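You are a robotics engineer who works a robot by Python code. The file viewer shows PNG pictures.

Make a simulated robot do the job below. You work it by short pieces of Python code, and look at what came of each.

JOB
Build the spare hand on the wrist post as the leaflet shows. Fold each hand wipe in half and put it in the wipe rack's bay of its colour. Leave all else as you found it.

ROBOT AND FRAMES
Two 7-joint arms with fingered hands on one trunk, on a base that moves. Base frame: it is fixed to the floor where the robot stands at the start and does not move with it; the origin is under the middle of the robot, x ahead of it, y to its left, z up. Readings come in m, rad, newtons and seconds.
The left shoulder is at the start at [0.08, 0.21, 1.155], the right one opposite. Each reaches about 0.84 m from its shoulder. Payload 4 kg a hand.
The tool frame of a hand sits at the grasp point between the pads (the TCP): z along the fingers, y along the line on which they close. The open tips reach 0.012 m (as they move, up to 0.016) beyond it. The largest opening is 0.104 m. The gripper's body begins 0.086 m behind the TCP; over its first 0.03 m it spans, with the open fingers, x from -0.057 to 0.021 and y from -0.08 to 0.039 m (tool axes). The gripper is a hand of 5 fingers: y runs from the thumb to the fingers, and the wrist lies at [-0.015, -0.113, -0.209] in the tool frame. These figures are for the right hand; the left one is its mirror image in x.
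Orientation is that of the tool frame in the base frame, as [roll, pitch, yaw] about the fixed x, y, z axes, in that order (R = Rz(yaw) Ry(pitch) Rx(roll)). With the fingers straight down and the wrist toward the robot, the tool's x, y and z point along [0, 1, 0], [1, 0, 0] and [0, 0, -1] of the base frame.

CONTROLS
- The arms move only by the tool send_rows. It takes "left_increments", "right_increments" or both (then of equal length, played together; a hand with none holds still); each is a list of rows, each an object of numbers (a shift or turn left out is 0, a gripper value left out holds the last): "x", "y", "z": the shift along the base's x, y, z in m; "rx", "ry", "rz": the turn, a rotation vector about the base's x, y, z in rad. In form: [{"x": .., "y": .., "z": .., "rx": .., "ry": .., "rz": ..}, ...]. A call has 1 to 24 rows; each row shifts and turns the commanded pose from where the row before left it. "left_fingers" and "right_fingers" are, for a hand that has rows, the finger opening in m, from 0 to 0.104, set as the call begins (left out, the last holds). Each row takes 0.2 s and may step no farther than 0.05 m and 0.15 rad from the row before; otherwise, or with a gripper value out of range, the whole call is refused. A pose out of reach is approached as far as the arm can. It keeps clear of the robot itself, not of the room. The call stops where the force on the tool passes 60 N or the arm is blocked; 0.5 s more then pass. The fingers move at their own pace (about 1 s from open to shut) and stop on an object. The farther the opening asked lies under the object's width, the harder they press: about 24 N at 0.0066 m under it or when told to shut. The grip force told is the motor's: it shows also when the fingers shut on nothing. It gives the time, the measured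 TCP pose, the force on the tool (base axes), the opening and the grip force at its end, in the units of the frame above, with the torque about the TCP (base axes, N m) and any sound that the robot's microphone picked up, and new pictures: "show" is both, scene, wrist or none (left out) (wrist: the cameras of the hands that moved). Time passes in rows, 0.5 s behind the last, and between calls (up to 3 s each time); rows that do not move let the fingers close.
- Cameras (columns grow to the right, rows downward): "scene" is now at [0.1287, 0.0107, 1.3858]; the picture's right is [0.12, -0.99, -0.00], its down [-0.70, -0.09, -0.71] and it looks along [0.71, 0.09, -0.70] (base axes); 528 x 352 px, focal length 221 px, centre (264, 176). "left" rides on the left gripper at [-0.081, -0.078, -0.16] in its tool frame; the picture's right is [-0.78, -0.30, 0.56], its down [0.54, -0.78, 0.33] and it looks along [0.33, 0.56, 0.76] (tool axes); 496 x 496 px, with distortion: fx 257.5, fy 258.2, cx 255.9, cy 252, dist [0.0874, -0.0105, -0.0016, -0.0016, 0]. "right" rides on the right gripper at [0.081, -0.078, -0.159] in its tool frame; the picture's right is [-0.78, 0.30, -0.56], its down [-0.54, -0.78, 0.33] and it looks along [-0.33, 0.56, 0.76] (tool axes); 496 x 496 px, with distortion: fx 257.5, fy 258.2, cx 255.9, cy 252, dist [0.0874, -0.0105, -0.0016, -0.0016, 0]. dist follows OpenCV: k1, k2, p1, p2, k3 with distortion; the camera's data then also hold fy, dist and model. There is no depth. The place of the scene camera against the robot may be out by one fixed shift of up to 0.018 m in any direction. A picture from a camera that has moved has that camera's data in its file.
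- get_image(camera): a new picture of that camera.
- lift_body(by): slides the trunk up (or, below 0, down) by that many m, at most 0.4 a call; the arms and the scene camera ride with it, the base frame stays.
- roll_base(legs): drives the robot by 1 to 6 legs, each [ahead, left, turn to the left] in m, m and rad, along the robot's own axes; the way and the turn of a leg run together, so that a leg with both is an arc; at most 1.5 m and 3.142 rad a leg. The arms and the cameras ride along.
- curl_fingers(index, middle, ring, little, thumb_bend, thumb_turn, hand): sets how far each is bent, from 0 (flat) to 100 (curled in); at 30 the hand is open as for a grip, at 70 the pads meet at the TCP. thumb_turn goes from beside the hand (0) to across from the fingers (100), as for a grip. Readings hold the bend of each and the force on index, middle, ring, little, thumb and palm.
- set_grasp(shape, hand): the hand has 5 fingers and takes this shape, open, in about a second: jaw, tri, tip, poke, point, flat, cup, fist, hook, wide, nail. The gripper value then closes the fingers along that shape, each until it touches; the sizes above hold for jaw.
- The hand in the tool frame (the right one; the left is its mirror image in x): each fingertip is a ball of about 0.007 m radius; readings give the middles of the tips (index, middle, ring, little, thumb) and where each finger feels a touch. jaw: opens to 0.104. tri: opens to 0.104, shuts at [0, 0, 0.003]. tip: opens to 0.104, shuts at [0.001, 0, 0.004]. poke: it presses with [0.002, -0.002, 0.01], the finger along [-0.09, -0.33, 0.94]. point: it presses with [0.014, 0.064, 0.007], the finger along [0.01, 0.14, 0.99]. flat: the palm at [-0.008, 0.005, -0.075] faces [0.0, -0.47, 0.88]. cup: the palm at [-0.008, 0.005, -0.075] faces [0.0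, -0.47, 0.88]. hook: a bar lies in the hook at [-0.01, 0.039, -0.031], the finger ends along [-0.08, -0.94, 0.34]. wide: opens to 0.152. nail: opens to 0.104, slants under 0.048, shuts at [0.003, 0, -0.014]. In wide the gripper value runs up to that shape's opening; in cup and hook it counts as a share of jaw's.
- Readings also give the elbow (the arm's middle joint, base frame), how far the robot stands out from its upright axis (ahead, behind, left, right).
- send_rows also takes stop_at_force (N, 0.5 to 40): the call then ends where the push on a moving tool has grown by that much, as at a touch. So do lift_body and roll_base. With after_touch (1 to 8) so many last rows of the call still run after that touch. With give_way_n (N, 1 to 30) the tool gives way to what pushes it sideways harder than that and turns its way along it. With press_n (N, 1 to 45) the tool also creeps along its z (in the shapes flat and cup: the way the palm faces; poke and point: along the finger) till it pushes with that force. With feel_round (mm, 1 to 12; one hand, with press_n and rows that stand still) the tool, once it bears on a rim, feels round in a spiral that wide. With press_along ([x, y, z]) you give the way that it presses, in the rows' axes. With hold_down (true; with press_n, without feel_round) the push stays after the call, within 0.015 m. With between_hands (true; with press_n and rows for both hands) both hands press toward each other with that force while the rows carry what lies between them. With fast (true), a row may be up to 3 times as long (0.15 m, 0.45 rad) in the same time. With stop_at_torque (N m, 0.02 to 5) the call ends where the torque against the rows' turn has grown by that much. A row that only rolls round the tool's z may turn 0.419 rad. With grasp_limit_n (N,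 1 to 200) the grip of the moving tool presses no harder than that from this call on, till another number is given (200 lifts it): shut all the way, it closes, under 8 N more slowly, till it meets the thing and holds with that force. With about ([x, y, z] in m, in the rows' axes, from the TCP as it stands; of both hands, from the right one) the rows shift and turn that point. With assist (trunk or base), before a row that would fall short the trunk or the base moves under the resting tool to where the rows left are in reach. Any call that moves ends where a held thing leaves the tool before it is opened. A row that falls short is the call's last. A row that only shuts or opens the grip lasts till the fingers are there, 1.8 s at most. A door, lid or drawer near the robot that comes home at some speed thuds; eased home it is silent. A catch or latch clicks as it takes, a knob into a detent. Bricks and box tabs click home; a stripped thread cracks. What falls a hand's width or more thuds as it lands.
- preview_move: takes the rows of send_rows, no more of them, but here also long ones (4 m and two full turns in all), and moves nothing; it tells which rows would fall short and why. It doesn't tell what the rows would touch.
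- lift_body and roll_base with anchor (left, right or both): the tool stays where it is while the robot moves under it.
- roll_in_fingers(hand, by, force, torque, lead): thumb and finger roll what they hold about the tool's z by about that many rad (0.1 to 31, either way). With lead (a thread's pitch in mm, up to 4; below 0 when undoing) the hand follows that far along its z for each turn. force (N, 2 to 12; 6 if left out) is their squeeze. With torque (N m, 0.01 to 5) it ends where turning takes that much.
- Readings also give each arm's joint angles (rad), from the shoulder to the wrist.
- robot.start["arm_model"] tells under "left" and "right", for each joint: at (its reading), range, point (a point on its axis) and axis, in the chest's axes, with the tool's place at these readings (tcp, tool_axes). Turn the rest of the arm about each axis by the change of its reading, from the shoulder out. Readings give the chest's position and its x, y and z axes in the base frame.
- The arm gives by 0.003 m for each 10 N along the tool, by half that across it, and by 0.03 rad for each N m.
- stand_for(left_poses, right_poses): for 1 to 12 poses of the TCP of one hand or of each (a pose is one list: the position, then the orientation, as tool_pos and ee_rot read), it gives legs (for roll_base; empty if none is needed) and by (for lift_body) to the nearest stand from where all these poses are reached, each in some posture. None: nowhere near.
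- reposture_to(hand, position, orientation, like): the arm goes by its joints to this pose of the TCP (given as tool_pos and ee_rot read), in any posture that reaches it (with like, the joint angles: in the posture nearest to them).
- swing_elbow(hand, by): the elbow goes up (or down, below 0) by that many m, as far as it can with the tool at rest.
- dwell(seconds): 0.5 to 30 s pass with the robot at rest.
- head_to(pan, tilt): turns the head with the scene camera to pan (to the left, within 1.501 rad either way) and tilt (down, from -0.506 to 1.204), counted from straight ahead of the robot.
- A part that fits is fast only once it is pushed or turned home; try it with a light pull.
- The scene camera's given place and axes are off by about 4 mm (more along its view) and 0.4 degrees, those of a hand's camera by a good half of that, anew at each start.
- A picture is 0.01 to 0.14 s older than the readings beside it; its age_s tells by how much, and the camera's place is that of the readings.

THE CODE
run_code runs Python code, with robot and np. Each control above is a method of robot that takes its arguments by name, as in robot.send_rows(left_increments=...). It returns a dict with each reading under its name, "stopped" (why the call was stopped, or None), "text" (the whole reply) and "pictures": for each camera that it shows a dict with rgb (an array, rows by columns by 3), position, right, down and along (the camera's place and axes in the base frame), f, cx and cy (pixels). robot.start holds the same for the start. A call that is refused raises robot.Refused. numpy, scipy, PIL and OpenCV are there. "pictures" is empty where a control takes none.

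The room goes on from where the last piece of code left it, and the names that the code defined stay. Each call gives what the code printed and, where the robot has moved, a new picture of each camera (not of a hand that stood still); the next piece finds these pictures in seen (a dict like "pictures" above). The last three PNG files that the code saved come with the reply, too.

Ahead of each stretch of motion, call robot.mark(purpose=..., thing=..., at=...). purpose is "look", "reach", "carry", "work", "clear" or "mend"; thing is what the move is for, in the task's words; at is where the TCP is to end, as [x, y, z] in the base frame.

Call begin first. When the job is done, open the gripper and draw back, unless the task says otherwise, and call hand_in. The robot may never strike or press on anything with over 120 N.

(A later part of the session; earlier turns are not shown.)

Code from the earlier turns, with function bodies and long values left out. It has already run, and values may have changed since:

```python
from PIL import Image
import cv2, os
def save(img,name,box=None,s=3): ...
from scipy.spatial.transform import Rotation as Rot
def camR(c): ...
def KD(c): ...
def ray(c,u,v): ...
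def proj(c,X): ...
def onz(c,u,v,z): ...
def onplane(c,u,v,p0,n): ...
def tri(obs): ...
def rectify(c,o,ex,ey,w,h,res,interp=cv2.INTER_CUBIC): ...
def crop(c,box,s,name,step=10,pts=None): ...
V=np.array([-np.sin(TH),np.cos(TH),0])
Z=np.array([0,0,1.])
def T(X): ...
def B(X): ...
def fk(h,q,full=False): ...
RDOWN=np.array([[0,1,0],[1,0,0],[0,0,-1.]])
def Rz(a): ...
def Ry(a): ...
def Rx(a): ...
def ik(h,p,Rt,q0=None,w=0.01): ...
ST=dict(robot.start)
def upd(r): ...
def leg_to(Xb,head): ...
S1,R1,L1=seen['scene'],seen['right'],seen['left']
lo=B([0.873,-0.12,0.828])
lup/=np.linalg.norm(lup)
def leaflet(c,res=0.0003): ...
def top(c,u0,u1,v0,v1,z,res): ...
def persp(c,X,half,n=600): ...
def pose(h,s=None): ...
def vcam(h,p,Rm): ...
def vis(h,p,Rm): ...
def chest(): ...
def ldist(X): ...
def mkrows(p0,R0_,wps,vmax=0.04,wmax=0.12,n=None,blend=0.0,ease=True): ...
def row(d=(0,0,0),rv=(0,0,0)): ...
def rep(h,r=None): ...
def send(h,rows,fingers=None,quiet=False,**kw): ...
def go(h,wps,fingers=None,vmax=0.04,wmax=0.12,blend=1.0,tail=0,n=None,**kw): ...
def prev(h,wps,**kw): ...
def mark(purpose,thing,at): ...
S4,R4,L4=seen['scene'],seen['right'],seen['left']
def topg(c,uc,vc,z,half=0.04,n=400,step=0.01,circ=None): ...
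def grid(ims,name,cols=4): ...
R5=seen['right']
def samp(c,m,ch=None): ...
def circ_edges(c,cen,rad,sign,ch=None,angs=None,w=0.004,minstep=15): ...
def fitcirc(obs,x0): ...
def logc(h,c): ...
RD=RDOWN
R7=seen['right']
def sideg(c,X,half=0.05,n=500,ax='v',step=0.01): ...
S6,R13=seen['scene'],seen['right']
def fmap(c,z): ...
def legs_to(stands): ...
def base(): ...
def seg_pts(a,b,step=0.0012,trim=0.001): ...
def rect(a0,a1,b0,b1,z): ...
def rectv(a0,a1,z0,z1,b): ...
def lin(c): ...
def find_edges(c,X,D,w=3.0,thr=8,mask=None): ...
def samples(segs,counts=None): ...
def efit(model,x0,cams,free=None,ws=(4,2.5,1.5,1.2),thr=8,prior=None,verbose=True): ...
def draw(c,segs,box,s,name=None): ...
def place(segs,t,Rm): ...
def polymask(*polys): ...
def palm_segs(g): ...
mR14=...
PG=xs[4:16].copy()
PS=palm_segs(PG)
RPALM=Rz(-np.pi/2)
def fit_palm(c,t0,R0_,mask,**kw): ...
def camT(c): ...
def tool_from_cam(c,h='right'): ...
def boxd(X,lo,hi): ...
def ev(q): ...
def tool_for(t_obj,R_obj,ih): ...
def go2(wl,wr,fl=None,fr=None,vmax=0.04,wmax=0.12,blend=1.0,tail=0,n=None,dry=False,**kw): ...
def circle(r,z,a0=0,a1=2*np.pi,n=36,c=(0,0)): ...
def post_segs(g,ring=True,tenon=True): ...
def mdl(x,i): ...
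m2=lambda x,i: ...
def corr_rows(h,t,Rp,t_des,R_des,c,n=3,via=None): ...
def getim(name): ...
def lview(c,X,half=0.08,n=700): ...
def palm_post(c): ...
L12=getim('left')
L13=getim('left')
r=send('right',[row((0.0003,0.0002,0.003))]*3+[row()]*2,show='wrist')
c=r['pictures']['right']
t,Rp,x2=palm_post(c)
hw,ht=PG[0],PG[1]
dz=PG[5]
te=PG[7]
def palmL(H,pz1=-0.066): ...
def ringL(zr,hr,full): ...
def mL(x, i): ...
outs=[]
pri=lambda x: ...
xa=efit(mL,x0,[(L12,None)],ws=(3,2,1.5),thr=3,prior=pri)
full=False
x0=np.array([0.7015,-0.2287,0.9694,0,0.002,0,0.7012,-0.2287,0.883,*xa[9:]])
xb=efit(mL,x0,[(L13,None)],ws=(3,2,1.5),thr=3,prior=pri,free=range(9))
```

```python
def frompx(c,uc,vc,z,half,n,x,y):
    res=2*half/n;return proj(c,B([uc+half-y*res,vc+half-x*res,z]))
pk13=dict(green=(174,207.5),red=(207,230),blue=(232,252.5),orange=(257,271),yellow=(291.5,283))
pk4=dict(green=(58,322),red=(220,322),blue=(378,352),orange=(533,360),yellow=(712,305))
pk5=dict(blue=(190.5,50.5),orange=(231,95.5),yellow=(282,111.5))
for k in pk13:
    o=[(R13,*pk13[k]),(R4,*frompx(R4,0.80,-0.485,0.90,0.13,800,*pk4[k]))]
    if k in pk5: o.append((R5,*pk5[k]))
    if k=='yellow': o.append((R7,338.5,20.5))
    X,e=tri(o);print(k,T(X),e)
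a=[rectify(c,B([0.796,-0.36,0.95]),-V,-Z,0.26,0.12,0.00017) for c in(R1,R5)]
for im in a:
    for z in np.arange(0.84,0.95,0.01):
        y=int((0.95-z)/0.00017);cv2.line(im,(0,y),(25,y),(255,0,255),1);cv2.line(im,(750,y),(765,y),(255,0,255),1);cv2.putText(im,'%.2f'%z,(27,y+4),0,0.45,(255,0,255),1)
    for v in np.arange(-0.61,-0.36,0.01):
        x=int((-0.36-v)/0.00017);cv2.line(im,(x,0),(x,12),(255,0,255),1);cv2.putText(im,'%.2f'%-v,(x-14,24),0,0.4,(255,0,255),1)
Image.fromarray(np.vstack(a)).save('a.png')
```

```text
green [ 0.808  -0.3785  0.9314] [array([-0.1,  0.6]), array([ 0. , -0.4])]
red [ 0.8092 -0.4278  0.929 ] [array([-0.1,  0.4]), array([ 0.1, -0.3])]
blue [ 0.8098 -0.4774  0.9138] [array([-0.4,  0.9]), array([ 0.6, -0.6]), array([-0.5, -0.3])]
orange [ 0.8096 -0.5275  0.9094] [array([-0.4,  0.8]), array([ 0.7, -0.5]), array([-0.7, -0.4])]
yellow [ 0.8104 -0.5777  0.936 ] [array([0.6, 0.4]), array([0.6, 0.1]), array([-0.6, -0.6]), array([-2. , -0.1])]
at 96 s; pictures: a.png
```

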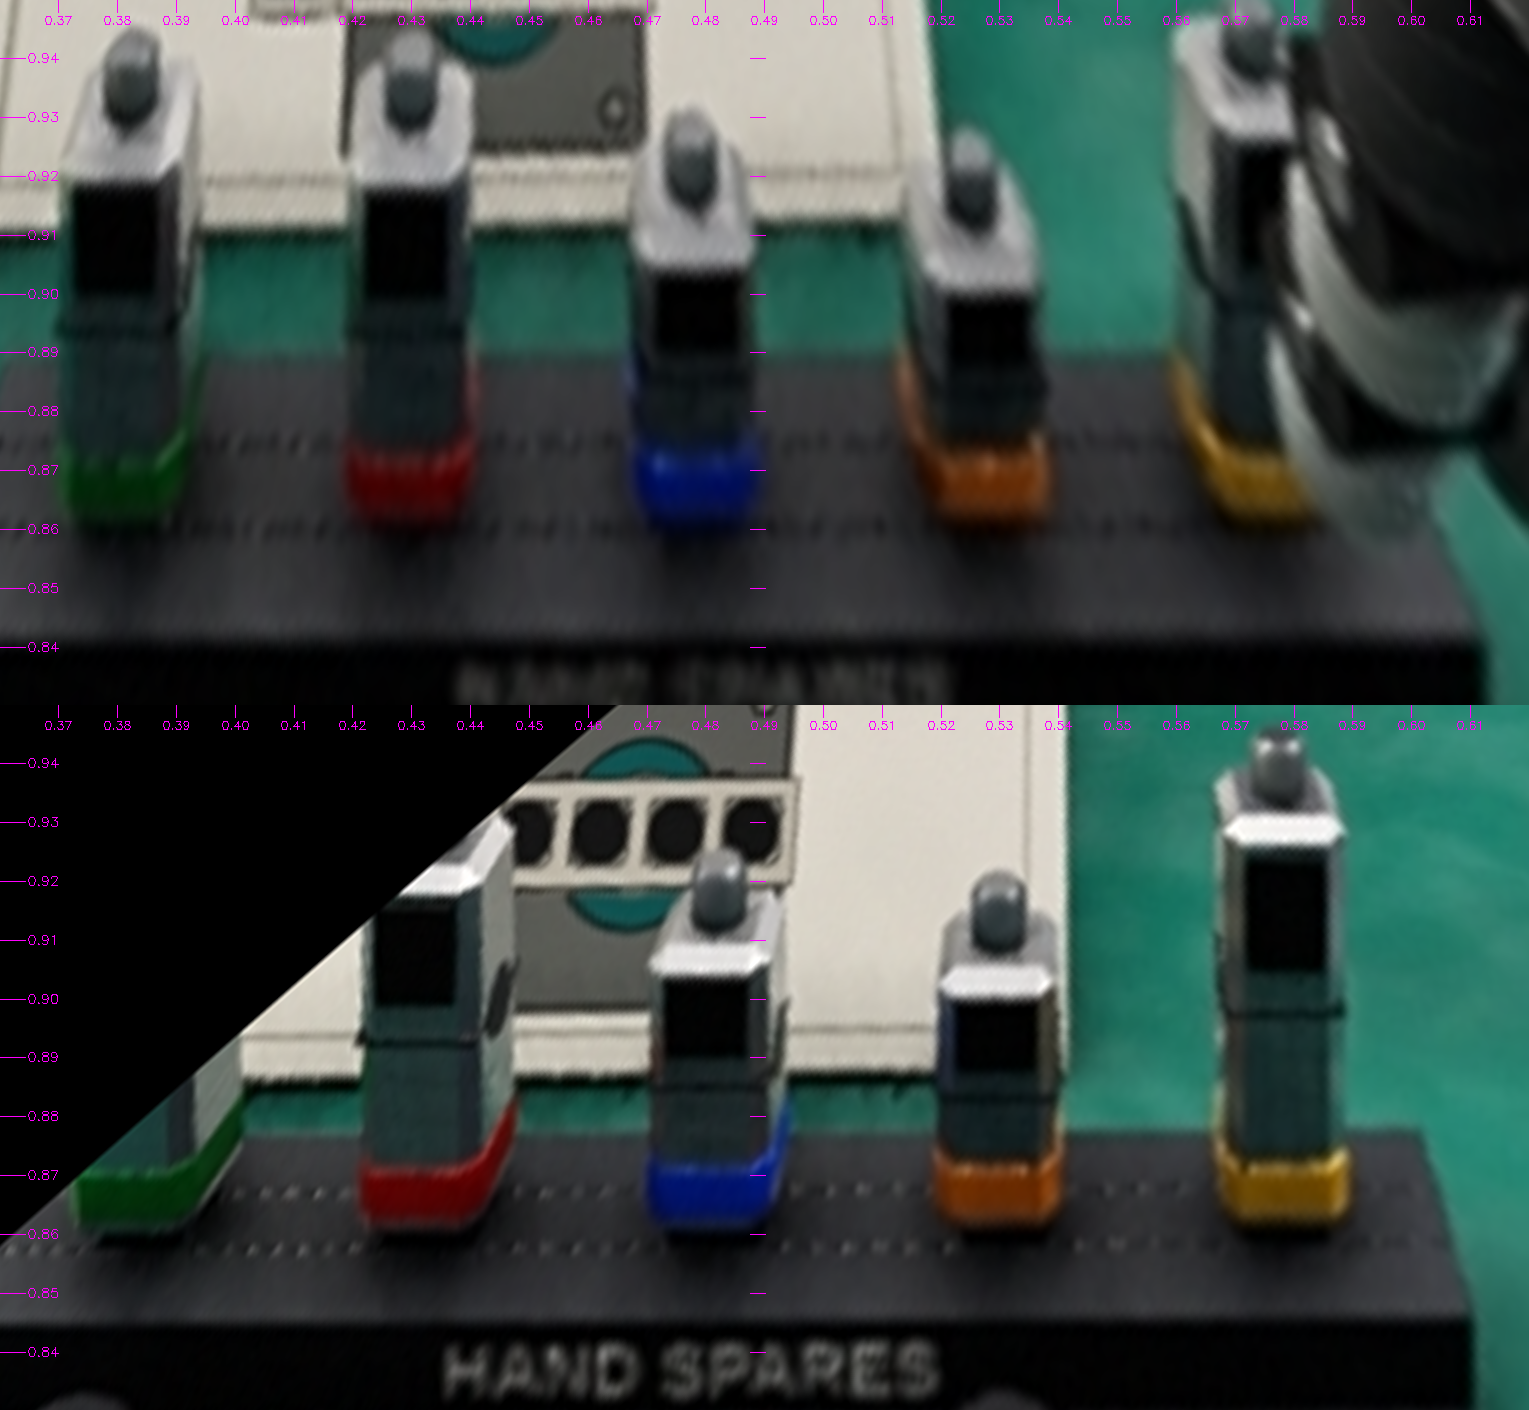

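```python
FP=dict(green=[0.809,-0.379],red=[0.809,-0.4285],blue=[0.809,-0.478],orange=[0.809,-0.528],yellow=[0.809,-0.578])
FTOP=dict(green=0.9205,red=0.919,blue=0.904,orange=0.900,yellow=0.926)
mark('work','palm',[0.704,-0.233,0.949])
r=send('right',[row((0,0,-0.003))]*3)
mark('clear','palm',[0.704,-0.233,1.01])
r=send('right',[row(),row((0,0,0.001))],fingers=0.052)
mark('reach','red finger',[0.81,-0.429,0.908])
p,Rm=pose('right')
r=go('right',[(p+[0,0,0.025],Rm),(p+[0,-0.005,0.065],RD),([0.80,-0.41,1.0],RD),([0.8105,-0.4295,0.955],RD)],vmax=0.03,tail=1,blend=0.7)
```

```text
right p [ 0.7046 -0.2318  0.9497] rot [ 0.1038 -0.0214 -0.0169] F [-0.2 -0.6  7.2] M [-0.04 -0.08  0.03] w 0.0232 g 24.1 ff [11.4, 12.9, 0.2, 0.0, 25.6, 0.0] q [0.079, 0.557, -0.859, 1.339, -0.014, -1.187, 0.892]
  >> right_touch: [[0.0077, 0.0128, 0.0044], [-0.0081, 0.0133, 0.0034], -, -, [0.0006, -0.0209, 0.0025]]
  >> right joints allow a turn about the tool's z of: [1.745, -2.269]
right p [ 0.7054 -0.2325  0.9507] rot [ 0.1028 -0.0234 -0.0169] F [-0.8  0.2  5.9] M [-0.2  -0.09 -0.02] w 0.0513 g 0.1 ff [0.0, 0.0, 6.2, 0.0, 0.0, 0.0] q [0.079, 0.557, -0.855, 1.337, -0.017, -1.185, 0.888]
  >> right_touch: [-, -, [-0.0291, 0.0143, -0.0288], -, -]
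  >> right joints allow a turn about the tool's z of: [1.745, -2.269]
right p [ 0.8091 -0.4307  0.9499] rot [-0.002   0.0136  0.0012] F [ 1.  -0.6  0.3] M [0.01 0.01 0.  ] w 0.0513 g 0.1 ff [0.0, 0.0, 0.0, 0.0, 0.1, 0.1] q [0.372, 0.742, -0.738, 1.049, 0.281, -1.028, 0.325]
  >> right joints allow a turn about the tool's z of: [1.396, -1.222]
at 103 s; pictures: scene, right
```

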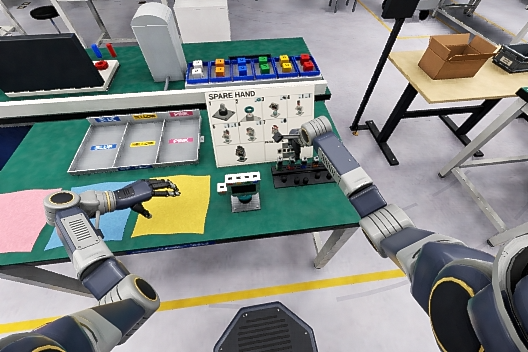

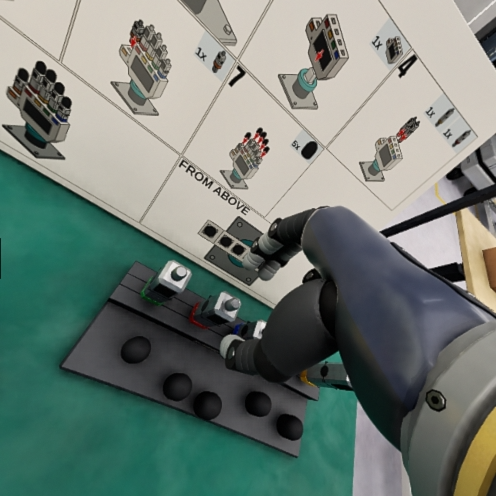

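```python
R21=seen['right'];logc('right',R21)
crop(R21,(130,250,280,370),9,'a.png')
Image.fromarray(rectify(R21,lo+lup*0.29-V*0.0,-V,-lup,0.42,0.29,0.00025)).save('b.png')
```

```text
cam in tool [ 0.0806 -0.078  -0.16  ] [-0.      0.0016  0.0011]
at 103 s; pictures: a.png, b.png
```

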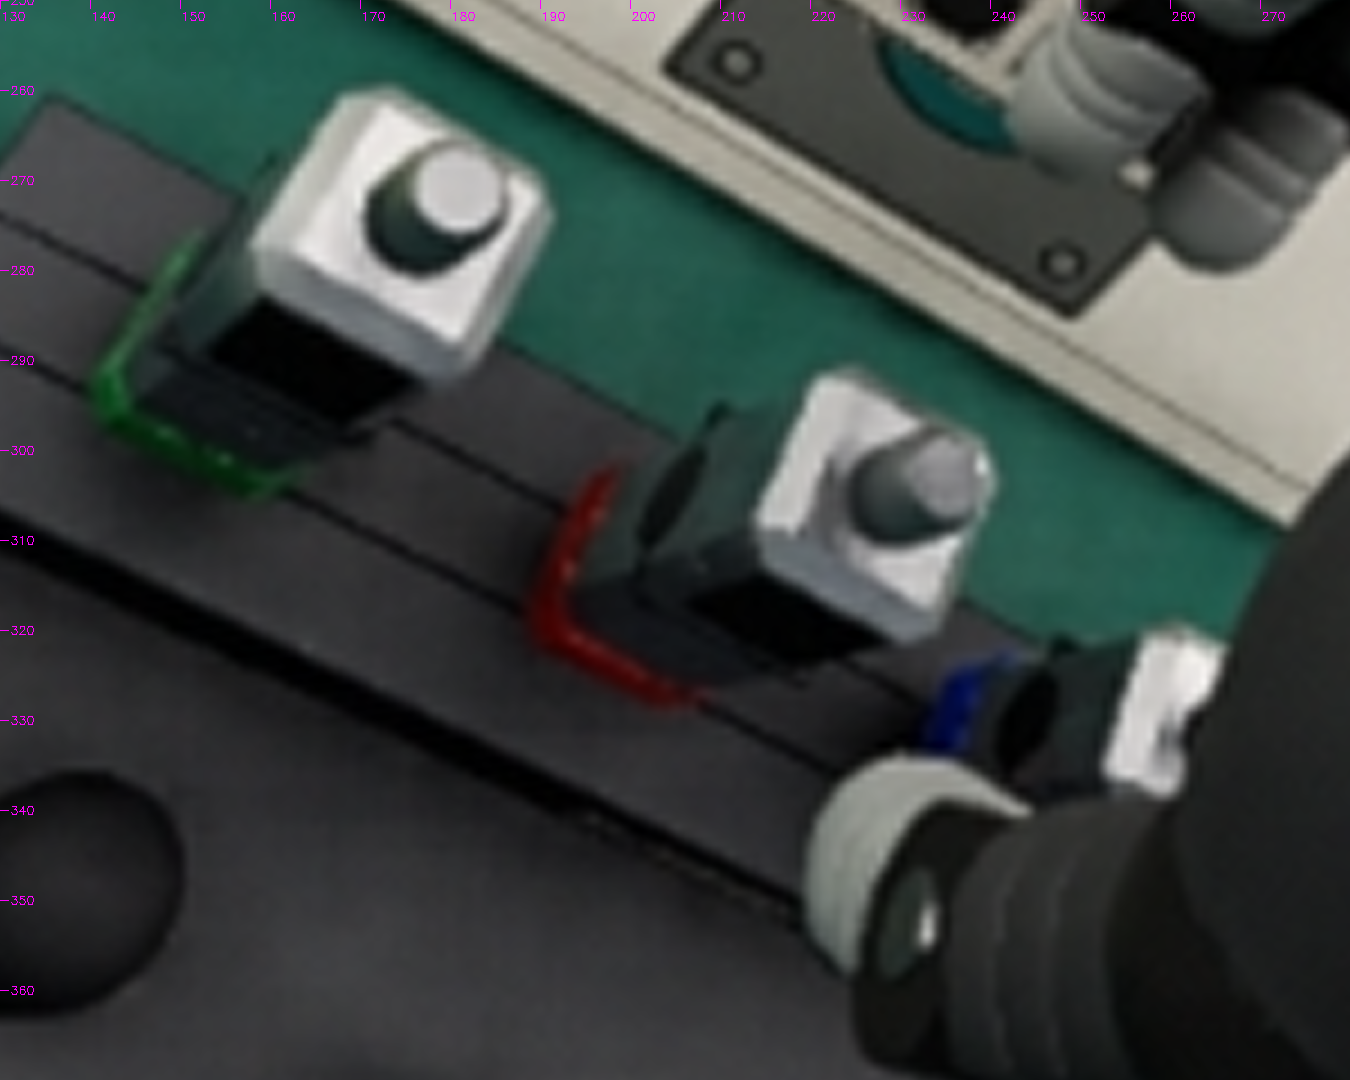

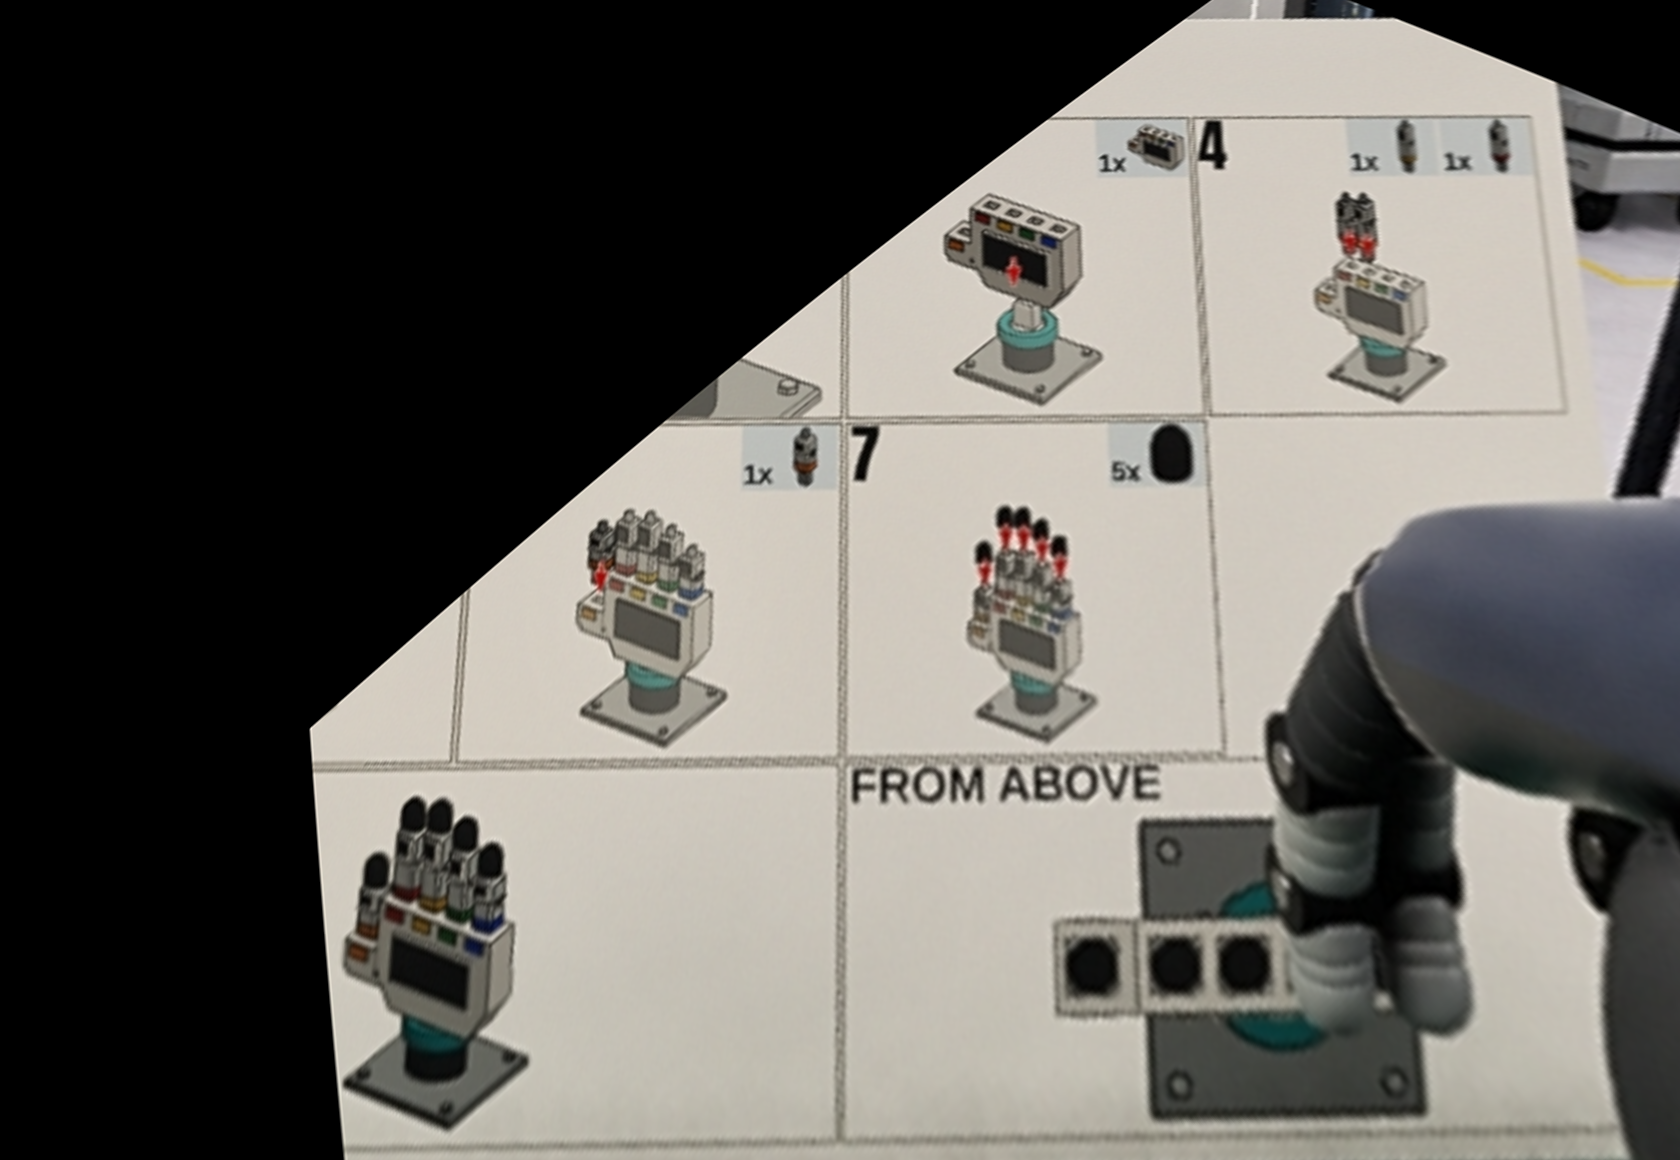

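```python
def octa(w,d,ch,z): return [(-w+ch,-d,z),(w-ch,-d,z),(w,-d+ch,z),(w,d-ch,z),(w-ch,d,z),(-w+ch,d,z),(-w,d-ch,z),(-w,-d+ch,z)]
def finger_segs(g,L,side='L',top=True,pad=True):
    w,d,ch,ct,hb,eb,rp,hp,rp2=g
    O=octa(w,d,ch,-ct);s=[]
    idx=[0,2,4,6,7,1,3,5] if top else [0,7,1]
    s+=[(O[i],O[(i+1)%8]) for i in idx]
    Bt=octa(w,d,ch,-L+hb);Bb=octa(w+eb,d+eb,ch+eb*0.5,-L)
    for i in([7,0,6] if side=='L' else [0,1,7]): s+=[(Bt[i],Bt[(i+1)%8]),(Bb[i],Bb[(i+1)%8])]
    if side=='L': s+=[(O[6],Bt[6]),(O[1],Bt[1])]
    else: s+=[(O[7],Bt[7])]
    if top: s+=circle(rp2,hp,n=10)+circle(rp,0,-np.pi*1.1,-np.pi*0.3,5)
    return s
FL={k:FTOP[k]-0.859 for k in FTOP}
gF=[0.0102,0.0105,0.0025,0.003,0.0095,0.0008,0.0045,0.0105,0.0035]
names=['green','red','blue','orange','yellow']
mhand=lambda extra=[]: polymask([(496,496),(496,300),(330,200),(280,210),(240,262),(255,283),(275,285),(263,335),(218,332),(215,365),(260,385),(340,370),(400,496)],*extra)
use=[(R21,['green','red'],'L',mhand()),(R13,names[:4],'L',mR14),(R5,['blue','orange','yellow'],'F',mR14),(R7,['orange','yellow'],'F',mR14)]
def mF(x,i):
    g=x[:9];o=x[9+20+3*(i-1):9+20+3*i] if i>0 else np.zeros(3);s=[]
    for k in use[i][1]:
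        j=names.index(k);u,v,z,yaw=x[9+4*j:13+4*j]
        s+=place(finger_segs(g,z-x[38],use[i][2],top=use[i][2]=='L'),np.array([u,v,z])+o,Rz(yaw)@RPALM)
    return s
x0=np.array(gF+sum([[*FP[k],FTOP[k],0] for k in names],[])+[0,0,0, 0,-0.002,0, 0,-0.002,0]+[0.859])
x0[[10,14]]-=0.001
pri=lambda x:np.r_[x[29:38]/0.0015,x[[12,16,20,24,28]]/0.02]
xf=efit(mF,x0,[(u[0],u[3]) for u in use],ws=(3,2,1.5,1.0),thr=5,prior=pri)
print(xf[:9]);print(xf[9:29].reshape(5,4));print(xf[29:])
a=draw(R21,mF(xf,0),(130,250,280,340),7);b=draw(R5,mF(xf,2),(150,40,300,175),7)
Image.fromarray(np.vstack([a,b])).save('a.png')
```

```text
n 1239 med 0.183 inl 0.87
[0.0104 0.0106 0.003  0.0039 0.0088 0.0009 0.0052 0.01   0.0041]
[[ 0.8098 -0.379   0.9196  0.0129]
 [ 0.8099 -0.4286  0.919  -0.0016]
 [ 0.8099 -0.4787  0.9058  0.003 ]
 [ 0.81   -0.529   0.9021 -0.0004]
 [ 0.8101 -0.579   0.9282 -0.0002]]
[ 0.0044 -0.0012 -0.0058  0.0004 -0.0002 -0.0004  0.0002 -0.0006 -0.      0.8606]
at 103 s; pictures: a.png
```

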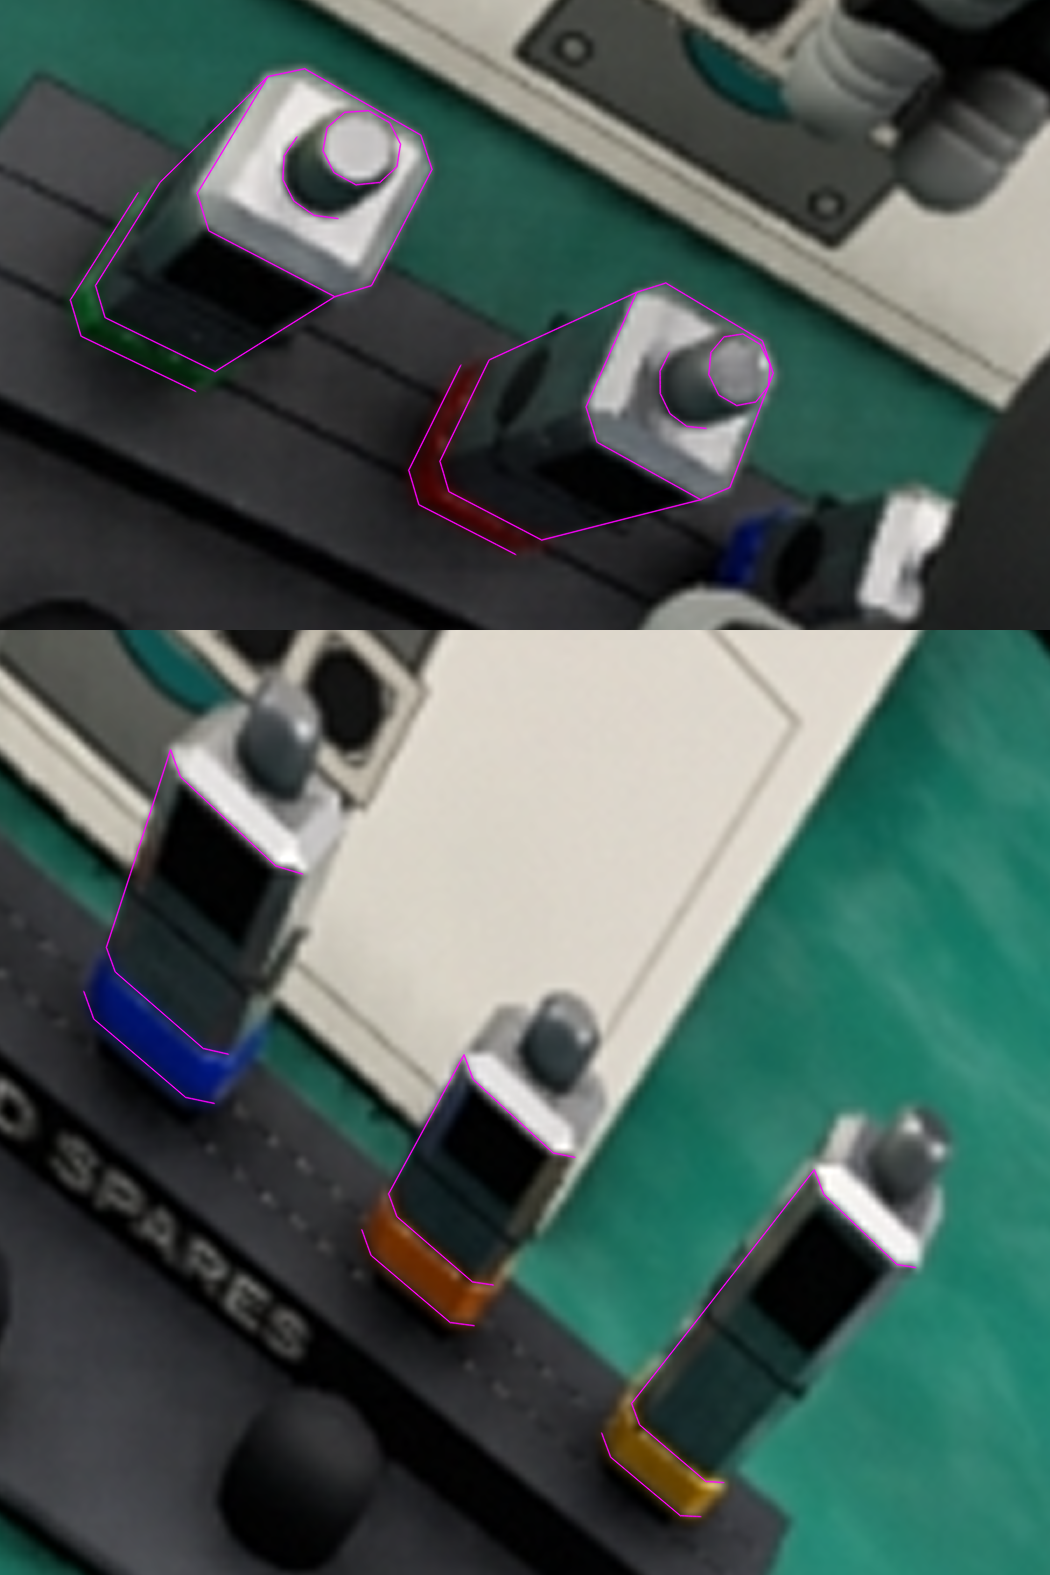

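```python
gF=xf[:9].copy()
for j,k in enumerate(names): FP[k]=xf[9+4*j:11+4*j].copy();FTOP[k]=xf[11+4*j];FL[k]=FTOP[k]-xf[38]
print(FL)
def grasp_rows(c,obj,R_tool,intool,n=4,h='right',lat=1):
    p,Rm=tool_from_cam(c,h);pd=np.array(obj)-R_tool@np.array(intool)
    rows=mkrows(p,Rm,[([pd[0],pd[1],p[2]+(pd[2]-p[2])*0.2],R_tool)],n=lat,ease=False)
    rows+=mkrows([0,0,0],np.eye(3),[([0,0,(pd[2]-p[2])*0.8],None)],n=n)
    return rows
r=send('right',grasp_rows(R21,[*FP['red'],FTOP['red']],RD,[0.0006,-0.0025,-0.011]))
r=send('right',[row()]*4,fingers=0.0,grasp_limit_n=16,show='wrist');R22=r['pictures']['right'];print(ST['right_fingertips'])
crop(R22,(190,240,310,360),8,'a.png');
```

```text
{'green': np.float64(0.05894931734747566), 'red': np.float64(0.05836944310880299), 'blue': np.float64(0.045165187597237866), 'orange': np.float64(0.04146526617934787), 'yellow': np.float64(0.06753031750623384)}
right p [ 0.8133 -0.4288  0.9074] rot [-0.003  -0.0036 -0.0008] F [ 1.2 -0.1  0.2] M [0.04 0.01 0.01] w 0.0513 g 0.1 ff [0.1, 0.1, 0.0, 0.0, 0.0, 0.0] q [0.339, 0.71, -0.737, 0.93, 0.251, -0.88, 0.335]
  >> right joints allow a turn about the tool's z of: [1.222, -1.047]
right p [ 0.8135 -0.4289  0.9075] rot [-0.003  -0.0036 -0.0008] F [-0.8  0.8  0.2] M [ 0.02 -0.01 -0.02] w 0.0155 g 16.7 ff [7.4, 7.3, 0.0, 0.0, 14.6, 0.0] q [0.34, 0.71, -0.737, 0.93, 0.251, -0.88, 0.335]
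  >> right_touch: [[0.0081, 0.0076, 0.0045], [-0.0078, 0.0079, 0.0035], -, -, [-0.0005, -0.0142, 0.0023]]
  >> right joints allow a turn about the tool's z of: [1.222, -1.047]
[[0.0093, 0.0113, 0.0046], [-0.0081, 0.0133, 0.0044], [-0.025, -0.0088, -0.0617], [-0.0363, -0.0075, -0.0682], [-0.0004, -0.0189, 0.0032]]
at 107 s; pictures: scene, right, a.png
```

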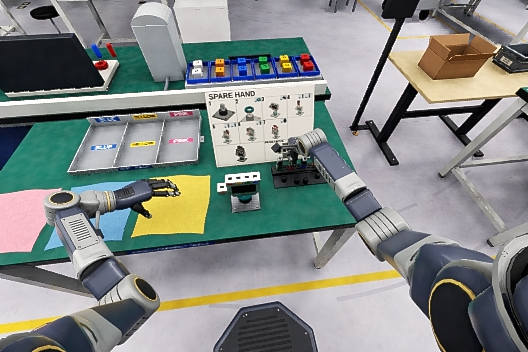

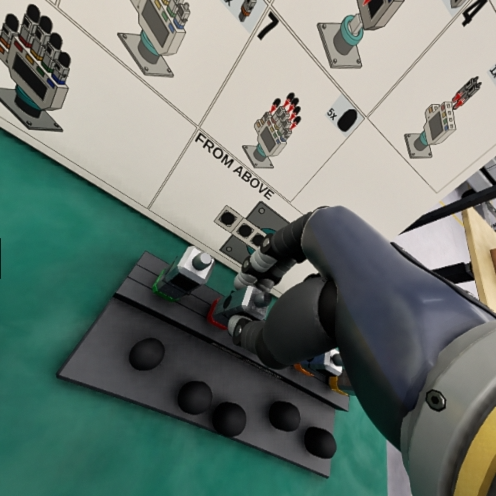

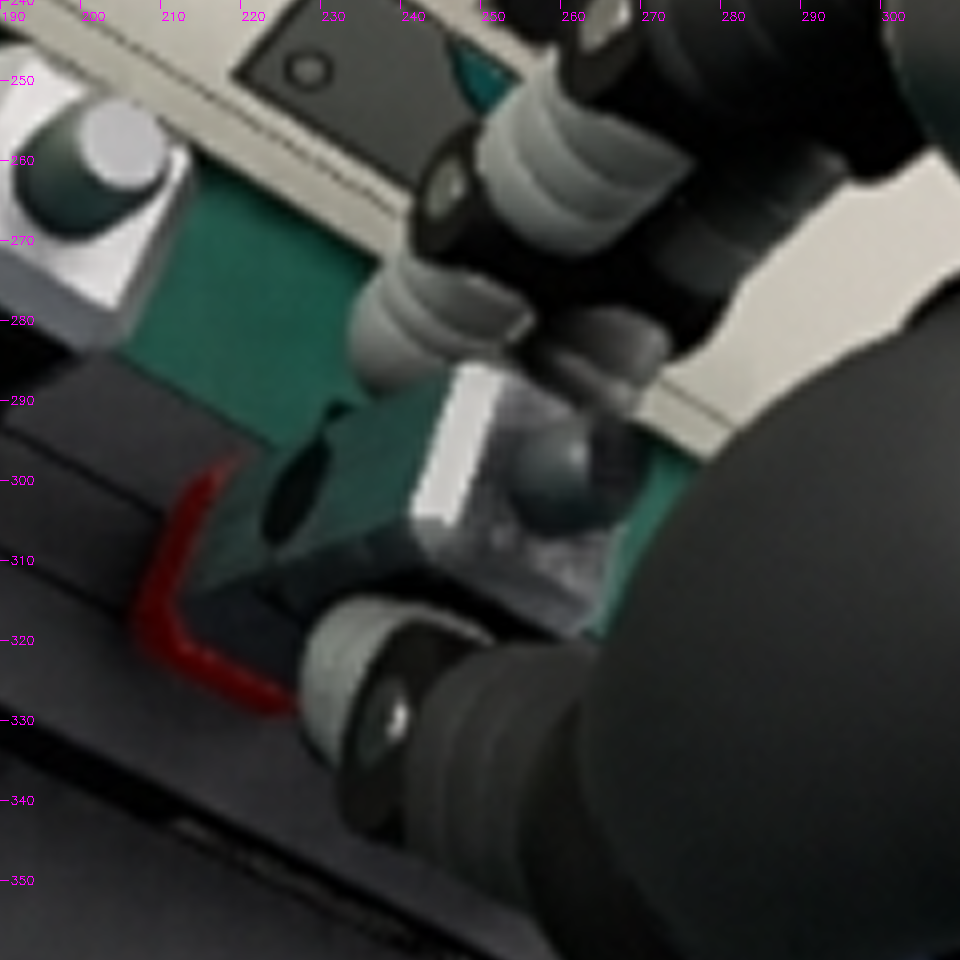

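```python
PALM=np.array([0.7012,-0.2290,0.9700])
SOCK={k:PALM+RPALM@np.array([a,0,z]) for k,a,z in[('red',-1.5*PG[2],0),('yellow',-0.5*PG[2],0),('green',0.5*PG[2],0),('blue',1.5*PG[2],0),('orange',PG[6],PG[5])]}
print(SOCK)
s=SOCK['red'];mark('carry','red finger',s+[0.003,0,0.05])
p,Rm=pose('right')
rows=[row((0,0,0.006)),row((0,0,0.012)),row((0,0,0.018))]+mkrows(p+[0,0,0.036],Rm,[(p+[-0.01,0,0.12],RD),([0.73,-0.30,1.075],RD),([s[0]+0.003,s[1]-0.005,1.075],RD),([s[0]+0.003,s[1],1.056],RD)],vmax=0.035,blend=1.0)+[row()]
r=send('right',rows,show='wrist');R23=r['pictures']['right'];L14=getim('left')
crop(R23,(130,240,310,380),7,'a.png')
Image.fromarray(lview(L14,[0.70,-0.19,1.0],0.08,900)).save('b.png')
```

```text
{'red': array([ 0.7012, -0.1864,  0.97  ]), 'yellow': array([ 0.7012, -0.2148,  0.97  ]), 'green': array([ 0.7012, -0.2432,  0.97  ]), 'blue': array([ 0.7012, -0.2716,  0.97  ]), 'orange': array([ 0.7012, -0.152 ,  0.9237])}
right p [ 0.7032 -0.1847  1.0578] rot [-0.004   0.0046 -0.0028] F [-0.5 -0.8  0.5] M [-0.02  0.04 -0.01] w 0.0155 g 16.3 ff [7.6, 7.1, 0.0, 0.1, 14.6, 0.1] q [-0.124, 0.852, -0.824, 1.34, 0.091, -1.553, 0.923]
  >> right_touch: [[0.009, 0.0082, 0.004], [-0.0081, 0.0091, 0.0026], -, -, [0.0001, -0.0138, 0.003]]
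  >> right joints allow a turn about the tool's z of: [1.571, -2.269]
at 110 s; pictures: scene, right, a.png, b.png
```

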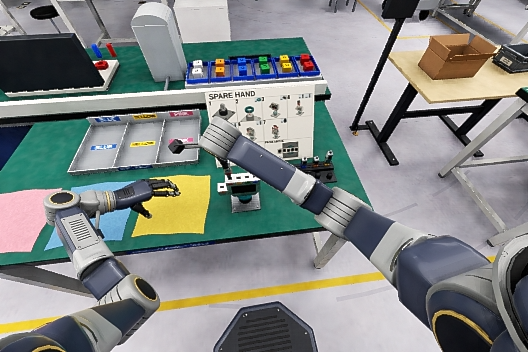

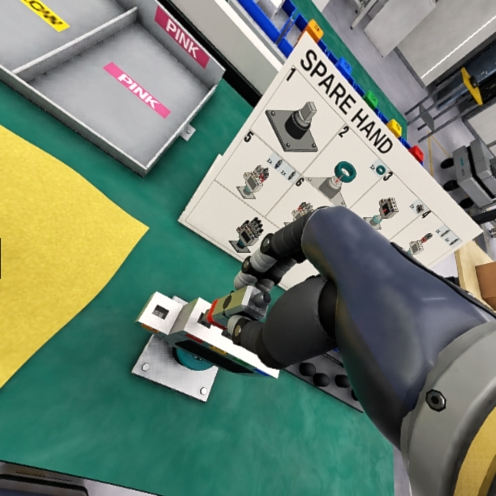

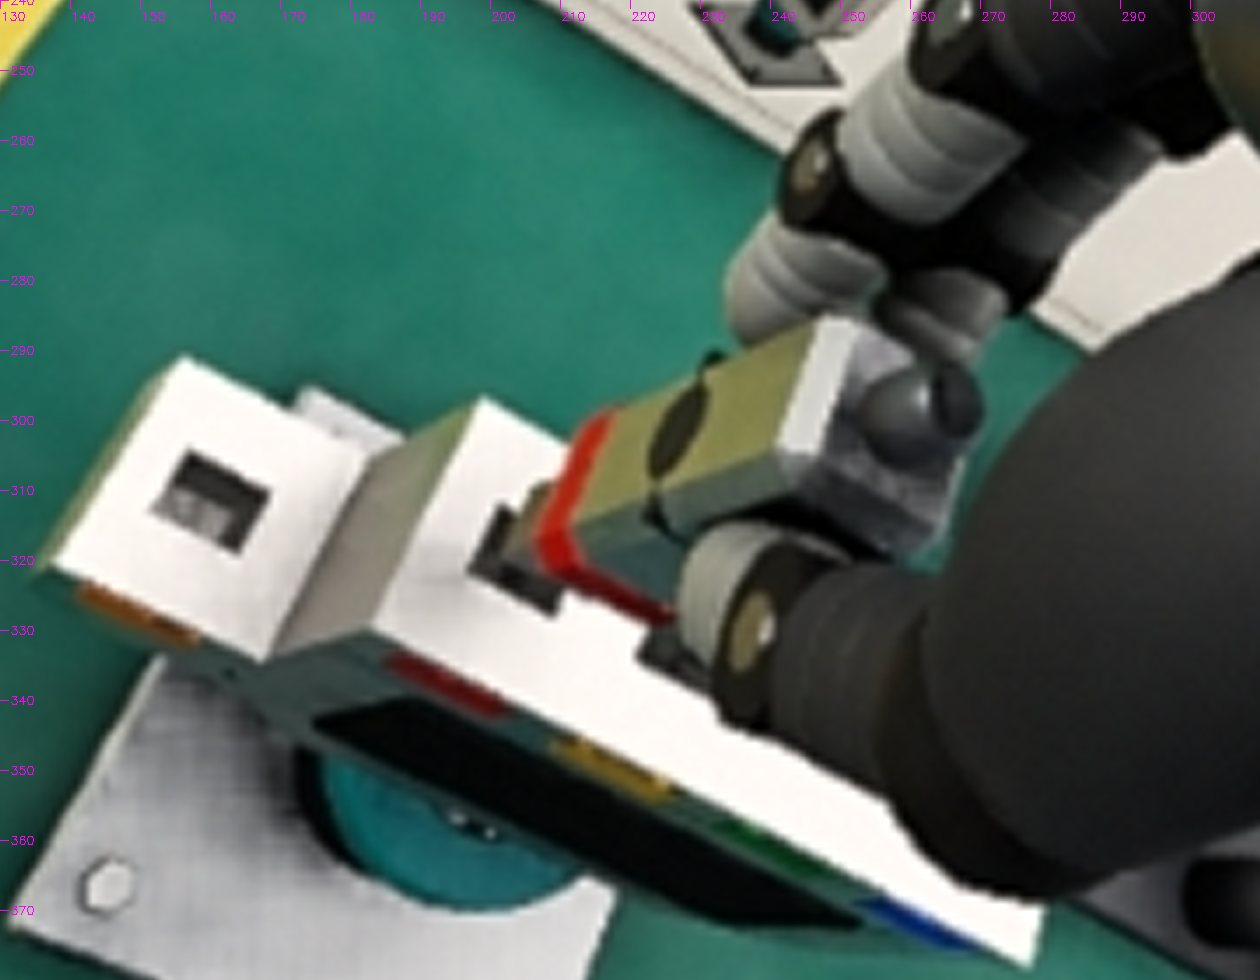

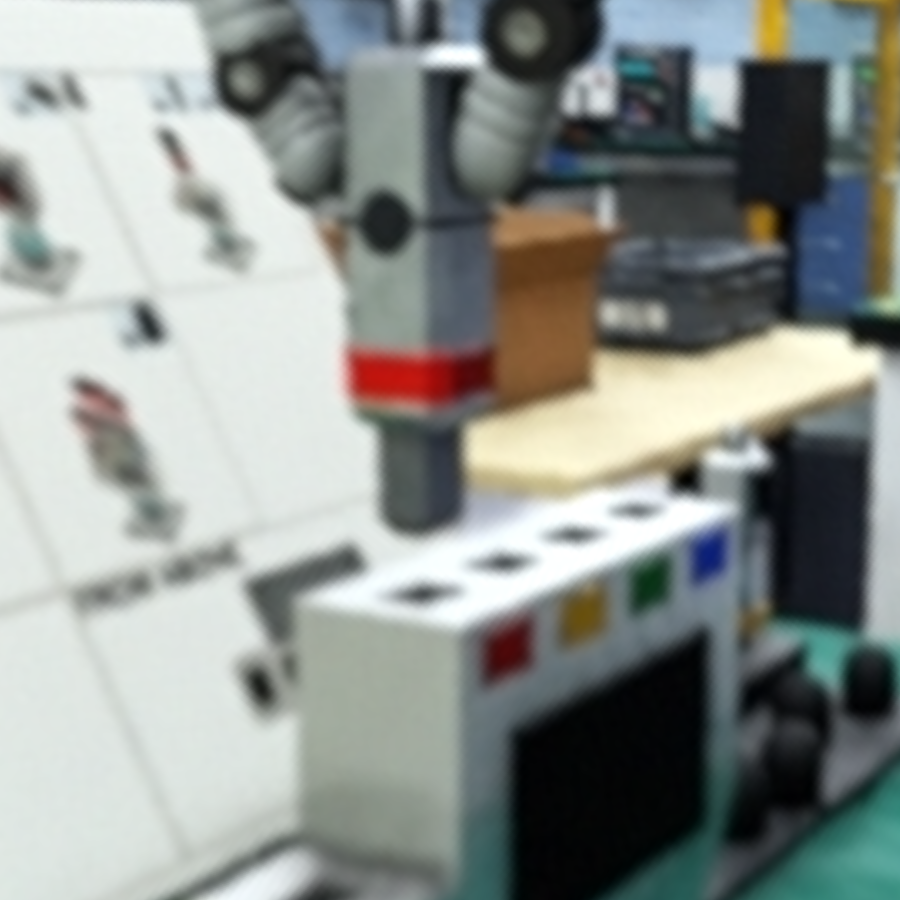

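```python
def shifted(c,d):
    c2=dict(c);c2['position']=np.array(c['position'])+B(d);return c2
def fingerR(L):
    s=finger_segs(gF,L,'L');return s
def fingerL(L,peg=True):
    w,d,ch,ct,hb,eb,rp,hp,rp2=gF
    O=octa(w,d,ch,-ct);Bt=octa(w+eb*0.5,d+eb*0.5,ch,-L+hb);Bb=octa(w+eb*0.5,d+eb*0.5,ch,-L);Bl=octa(w,d,ch,-L+hb)
    s=[(np.array(O[6])*[1,1,0]+[0,0,-0.024],Bl[6]),(np.array(O[1])*[1,1,0]+[0,0,-0.028],Bl[1]),(Bt[6],Bb[6]),(Bt[1],Bb[1])]
    for i in[6,7,0]: s+=[(Bt[i],Bt[(i+1)%8]),(Bb[i],Bb[(i+1)%8])]
    if peg: s+=[((-0.0068,0.0046,-L-0.005),(-0.0068,0.0046,-L-0.019)),((0.0068,-0.0046,-L-0.005),(0.0068,-0.0046,-L-0.019))]
    return s
def hull_mask(c,pts,pad=3):
    m=np.zeros((496,496),np.uint8);P_=proj(c,B(np.array(pts)));cv2.fillConvexPoly(m,cv2.convexHull(P_.astype(np.int32)),1)
    return cv2.dilate(m,np.ones((2*pad+1,2*pad+1),np.uint8))
def boxpts(t,Rm,a,b,z0,z1): return [t+Rm@np.array([i*a,j*b,z]) for i in(-1,1) for j in(-1,1) for z in(z0,z1)]
mgrip=polymask([(496,496),(496,300),(330,200),(280,210),(238,255),(231,280),(238,292),(247,283),(270,290),(275,288),(263,321),(245,313),(226,313),(225,335),(232,348),(265,372),(340,370),(400,496)])
INST=[]
def palmLs():
    s=palmL(0.092,-0.0678)[:11]+[((-hw,ht,0),(hw,ht,0)),((-0.012,-ht,0),(hw,-ht,0))]
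    return s
def occl(c,extra=[]):
    m=np.zeros((496,496),np.uint8)
    for k in INST: m|=hull_mask(c,boxpts(SOCK[k],RPALM,0.011,0.011,0,FL[k]+0.003+(0.028 if k in CAPPED else 0.01)),2)
    for pts in extra: m|=hull_mask(c,pts,2)
    return m
CAPPED=[]
def see_palm(cR,cL,extra,hm):
    mk=hm|occl(cR,extra)
    m=lambda x,i: place(PS,x[:3],Rot.from_rotvec(x[3:6]).as_matrix()@RPALM)
    x=efit(m,list(PALM)+[0,0,0],[(cR,mk)],ws=(4,2.5,1.5,1.2),prior=lambda x:np.r_[x[3:5]/0.004,(x[:3]-PALM)/0.004],verbose=False)
    t,Rp=x[:3],Rot.from_rotvec(x[3:6]).as_matrix()@RPALM
    cL2=None
    if cL is not None:
        m=lambda x,i: place(palmLs(),t-x,Rp)
        d=efit(m,DL,[(cL,occl(cL,extra))],ws=(3,2,1.5),thr=3,prior=lambda x:(x-DL)/0.002,verbose=False);cL2=shifted(cL,d)
        print('palm',t,x[3:],'left shift',d)
    return t,Rp,cL2
DL=np.array([-0.002,0.002,-0.002])
def see_finger(k,cR,cL,ih,hm,name='a.png'):
    p,Rm=tool_from_cam(cR);t0=p+Rm@ih[0];R0_=Rm@ih[1];L=FL[k]
    tp,Rp,cL2=see_palm(cR,cL,[boxpts(t0,R0_,0.011,0.011,-L-0.003,0.01),boxpts(t0,R0_,0.007,0.005,-L-0.023,-L)],hm)
    m=lambda x,i: place(fingerR(L) if i==0 else fingerL(L),x[:3],Rot.from_rotvec(x[3:6]).as_matrix()@R0_)
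    x=efit(m,list(t0)+[0,0,0],[(cR,hm),(cL2,occl(cL2))],ws=(3,2,1.5,1.0),thr=4,prior=lambda x:np.r_[(x[:3]-t0)/0.002,x[3:]/0.05])
    t,Rf=x[:3],Rot.from_rotvec(x[3:6]).as_matrix()@R0_
    sk=tp+Rp@RPALM.T@(SOCK[k]-PALM);tip=t+Rf@[0,0,-L-0.022]
    print('in tool',Rm.T@(t-p),'tilt vs palm',Rot.from_matrix(Rf@Rp.T).as_rotvec(),'tip-socket',tip-sk)
    cc=proj(cL2,B(tip+[0,0,0.015])).astype(int);c1=proj(cR,B(tip+[0,0,0.015])).astype(int)
    a=draw(cR,m(x,0)+place(PS,tp,Rp),(c1[0]-65,c1[1]-55,c1[0]+65,c1[1]+55),6);b=draw(cL2,m(x,1)+place(palmLs(),tp,Rp),(cc[0]-60,cc[1]-55,cc[0]+60,cc[1]+55),6)
    Image.fromarray(np.hstack([a,b])).save(name)
    return t,Rf,sk,Rp,(Rm.T@(t-p),Rm.T@Rf)
IH0=(np.array([0.0006,-0.0032,-0.011]),RDOWN.T@RPALM)
t,Rf,sk,Rp,ih=see_finger('red',R23,L14,IH0,mgrip)
```

```text
palm [ 0.7013 -0.2298  0.9689] [ 0.0004  0.0019 -0.0081] left shift [-0.0036  0.0025 -0.0037]
n 203 med 0.179 inl 0.83
in tool [-0.0012 -0.0025 -0.0095] tilt vs palm [0.0139 0.0164 0.0004] tip-socket [-0.0016  0.0033  0.0162]
at 110 s; pictures: a.png
```

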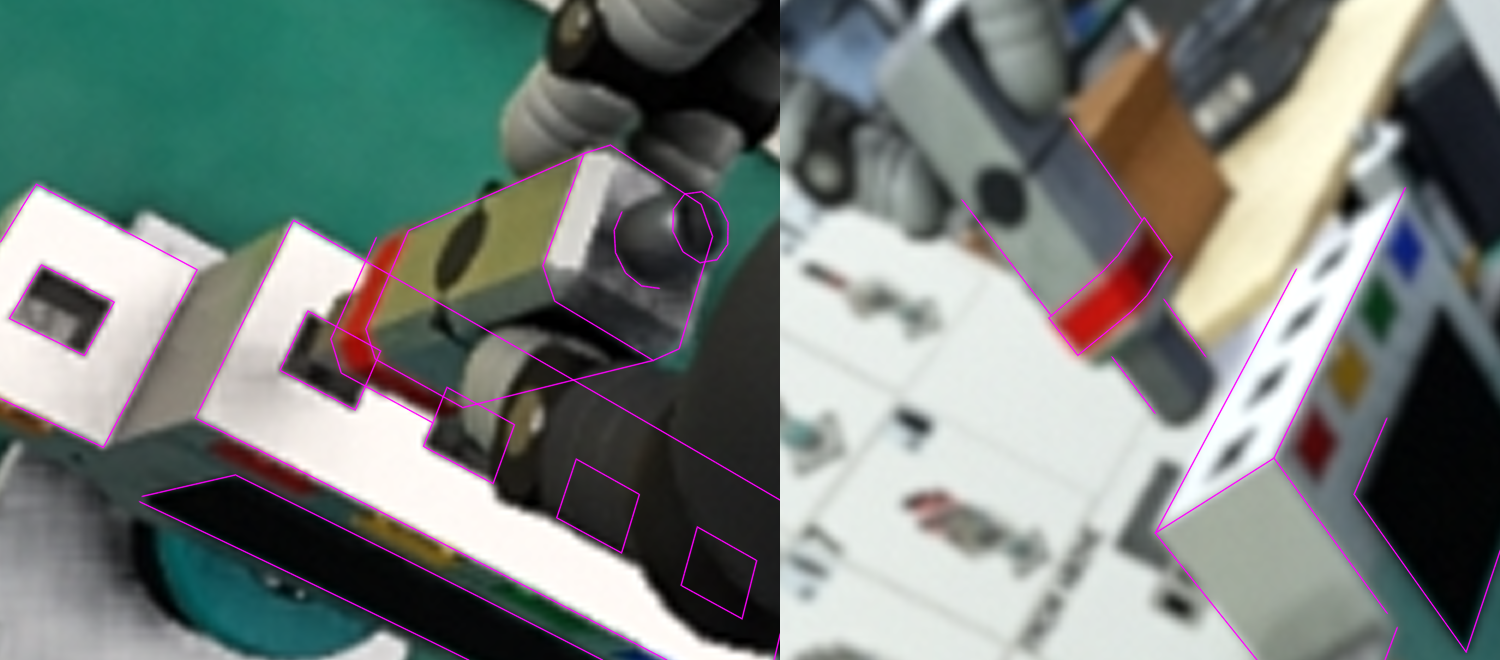

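```python
p,Rm=tool_from_cam(R23);L=FL['red']
tp,Rp,cL2=see_palm(R23,L14,[boxpts(t,Rf,0.011,0.011,-L-0.003,0.01),boxpts(t,Rf,0.007,0.005,-L-0.023,-L)],mgrip)
g_old=gF.copy()
def mm(x,i):
    global gF
    gF=x[6:15];Lx=x[15]
    if i==2: return place(fingerR(Lx),x[16:19],RPALM)
    return place(fingerR(Lx) if i==0 else fingerL(Lx),x[:3],Rot.from_rotvec(x[3:6]).as_matrix()@Rf)
x0=np.r_[t,0,0,0,g_old,L,0.8099,-0.4286,0.919];x0[11]=0.0004
xx=efit(mm,x0,[(R23,mgrip),(cL2,None),(R21,mhand())],ws=(2,1.5,1.0),thr=4,prior=lambda x:np.r_[(x[6:15]-x0[6:15])/0.0003,(x[15]-L)/0.001,(x[18]-0.919)/0.0005])
gF=xx[6:15].copy();print(gF,xx[15],xx[16:])
dL=xx[15]-L
for k in FL: FL[k]+=dL
t,Rf,sk,Rp,ih=see_finger('red',R23,L14,IH0,mgrip)
```

```text
palm [ 0.7013 -0.2298  0.9689] [ 0.0004  0.002  -0.0082] left shift [-0.0036  0.0026 -0.0036]
n 397 med 0.161 inl 0.91
[0.0104 0.0107 0.0029 0.0047 0.0073 0.001  0.0053 0.01   0.0041] 0.05813146655185545 [ 0.8101 -0.4289  0.919 ]
palm [ 0.7013 -0.2298  0.9689] [ 0.0003  0.002  -0.0081] left shift [-0.0036  0.0025 -0.0037]
n 237 med 0.181 inl 0.89
in tool [-0.0016 -0.0019 -0.0092] tilt vs palm [0.0105 0.018  0.0031] tip-socket [-0.0012  0.0026  0.0161]
at 110 s; pictures: a.png
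```

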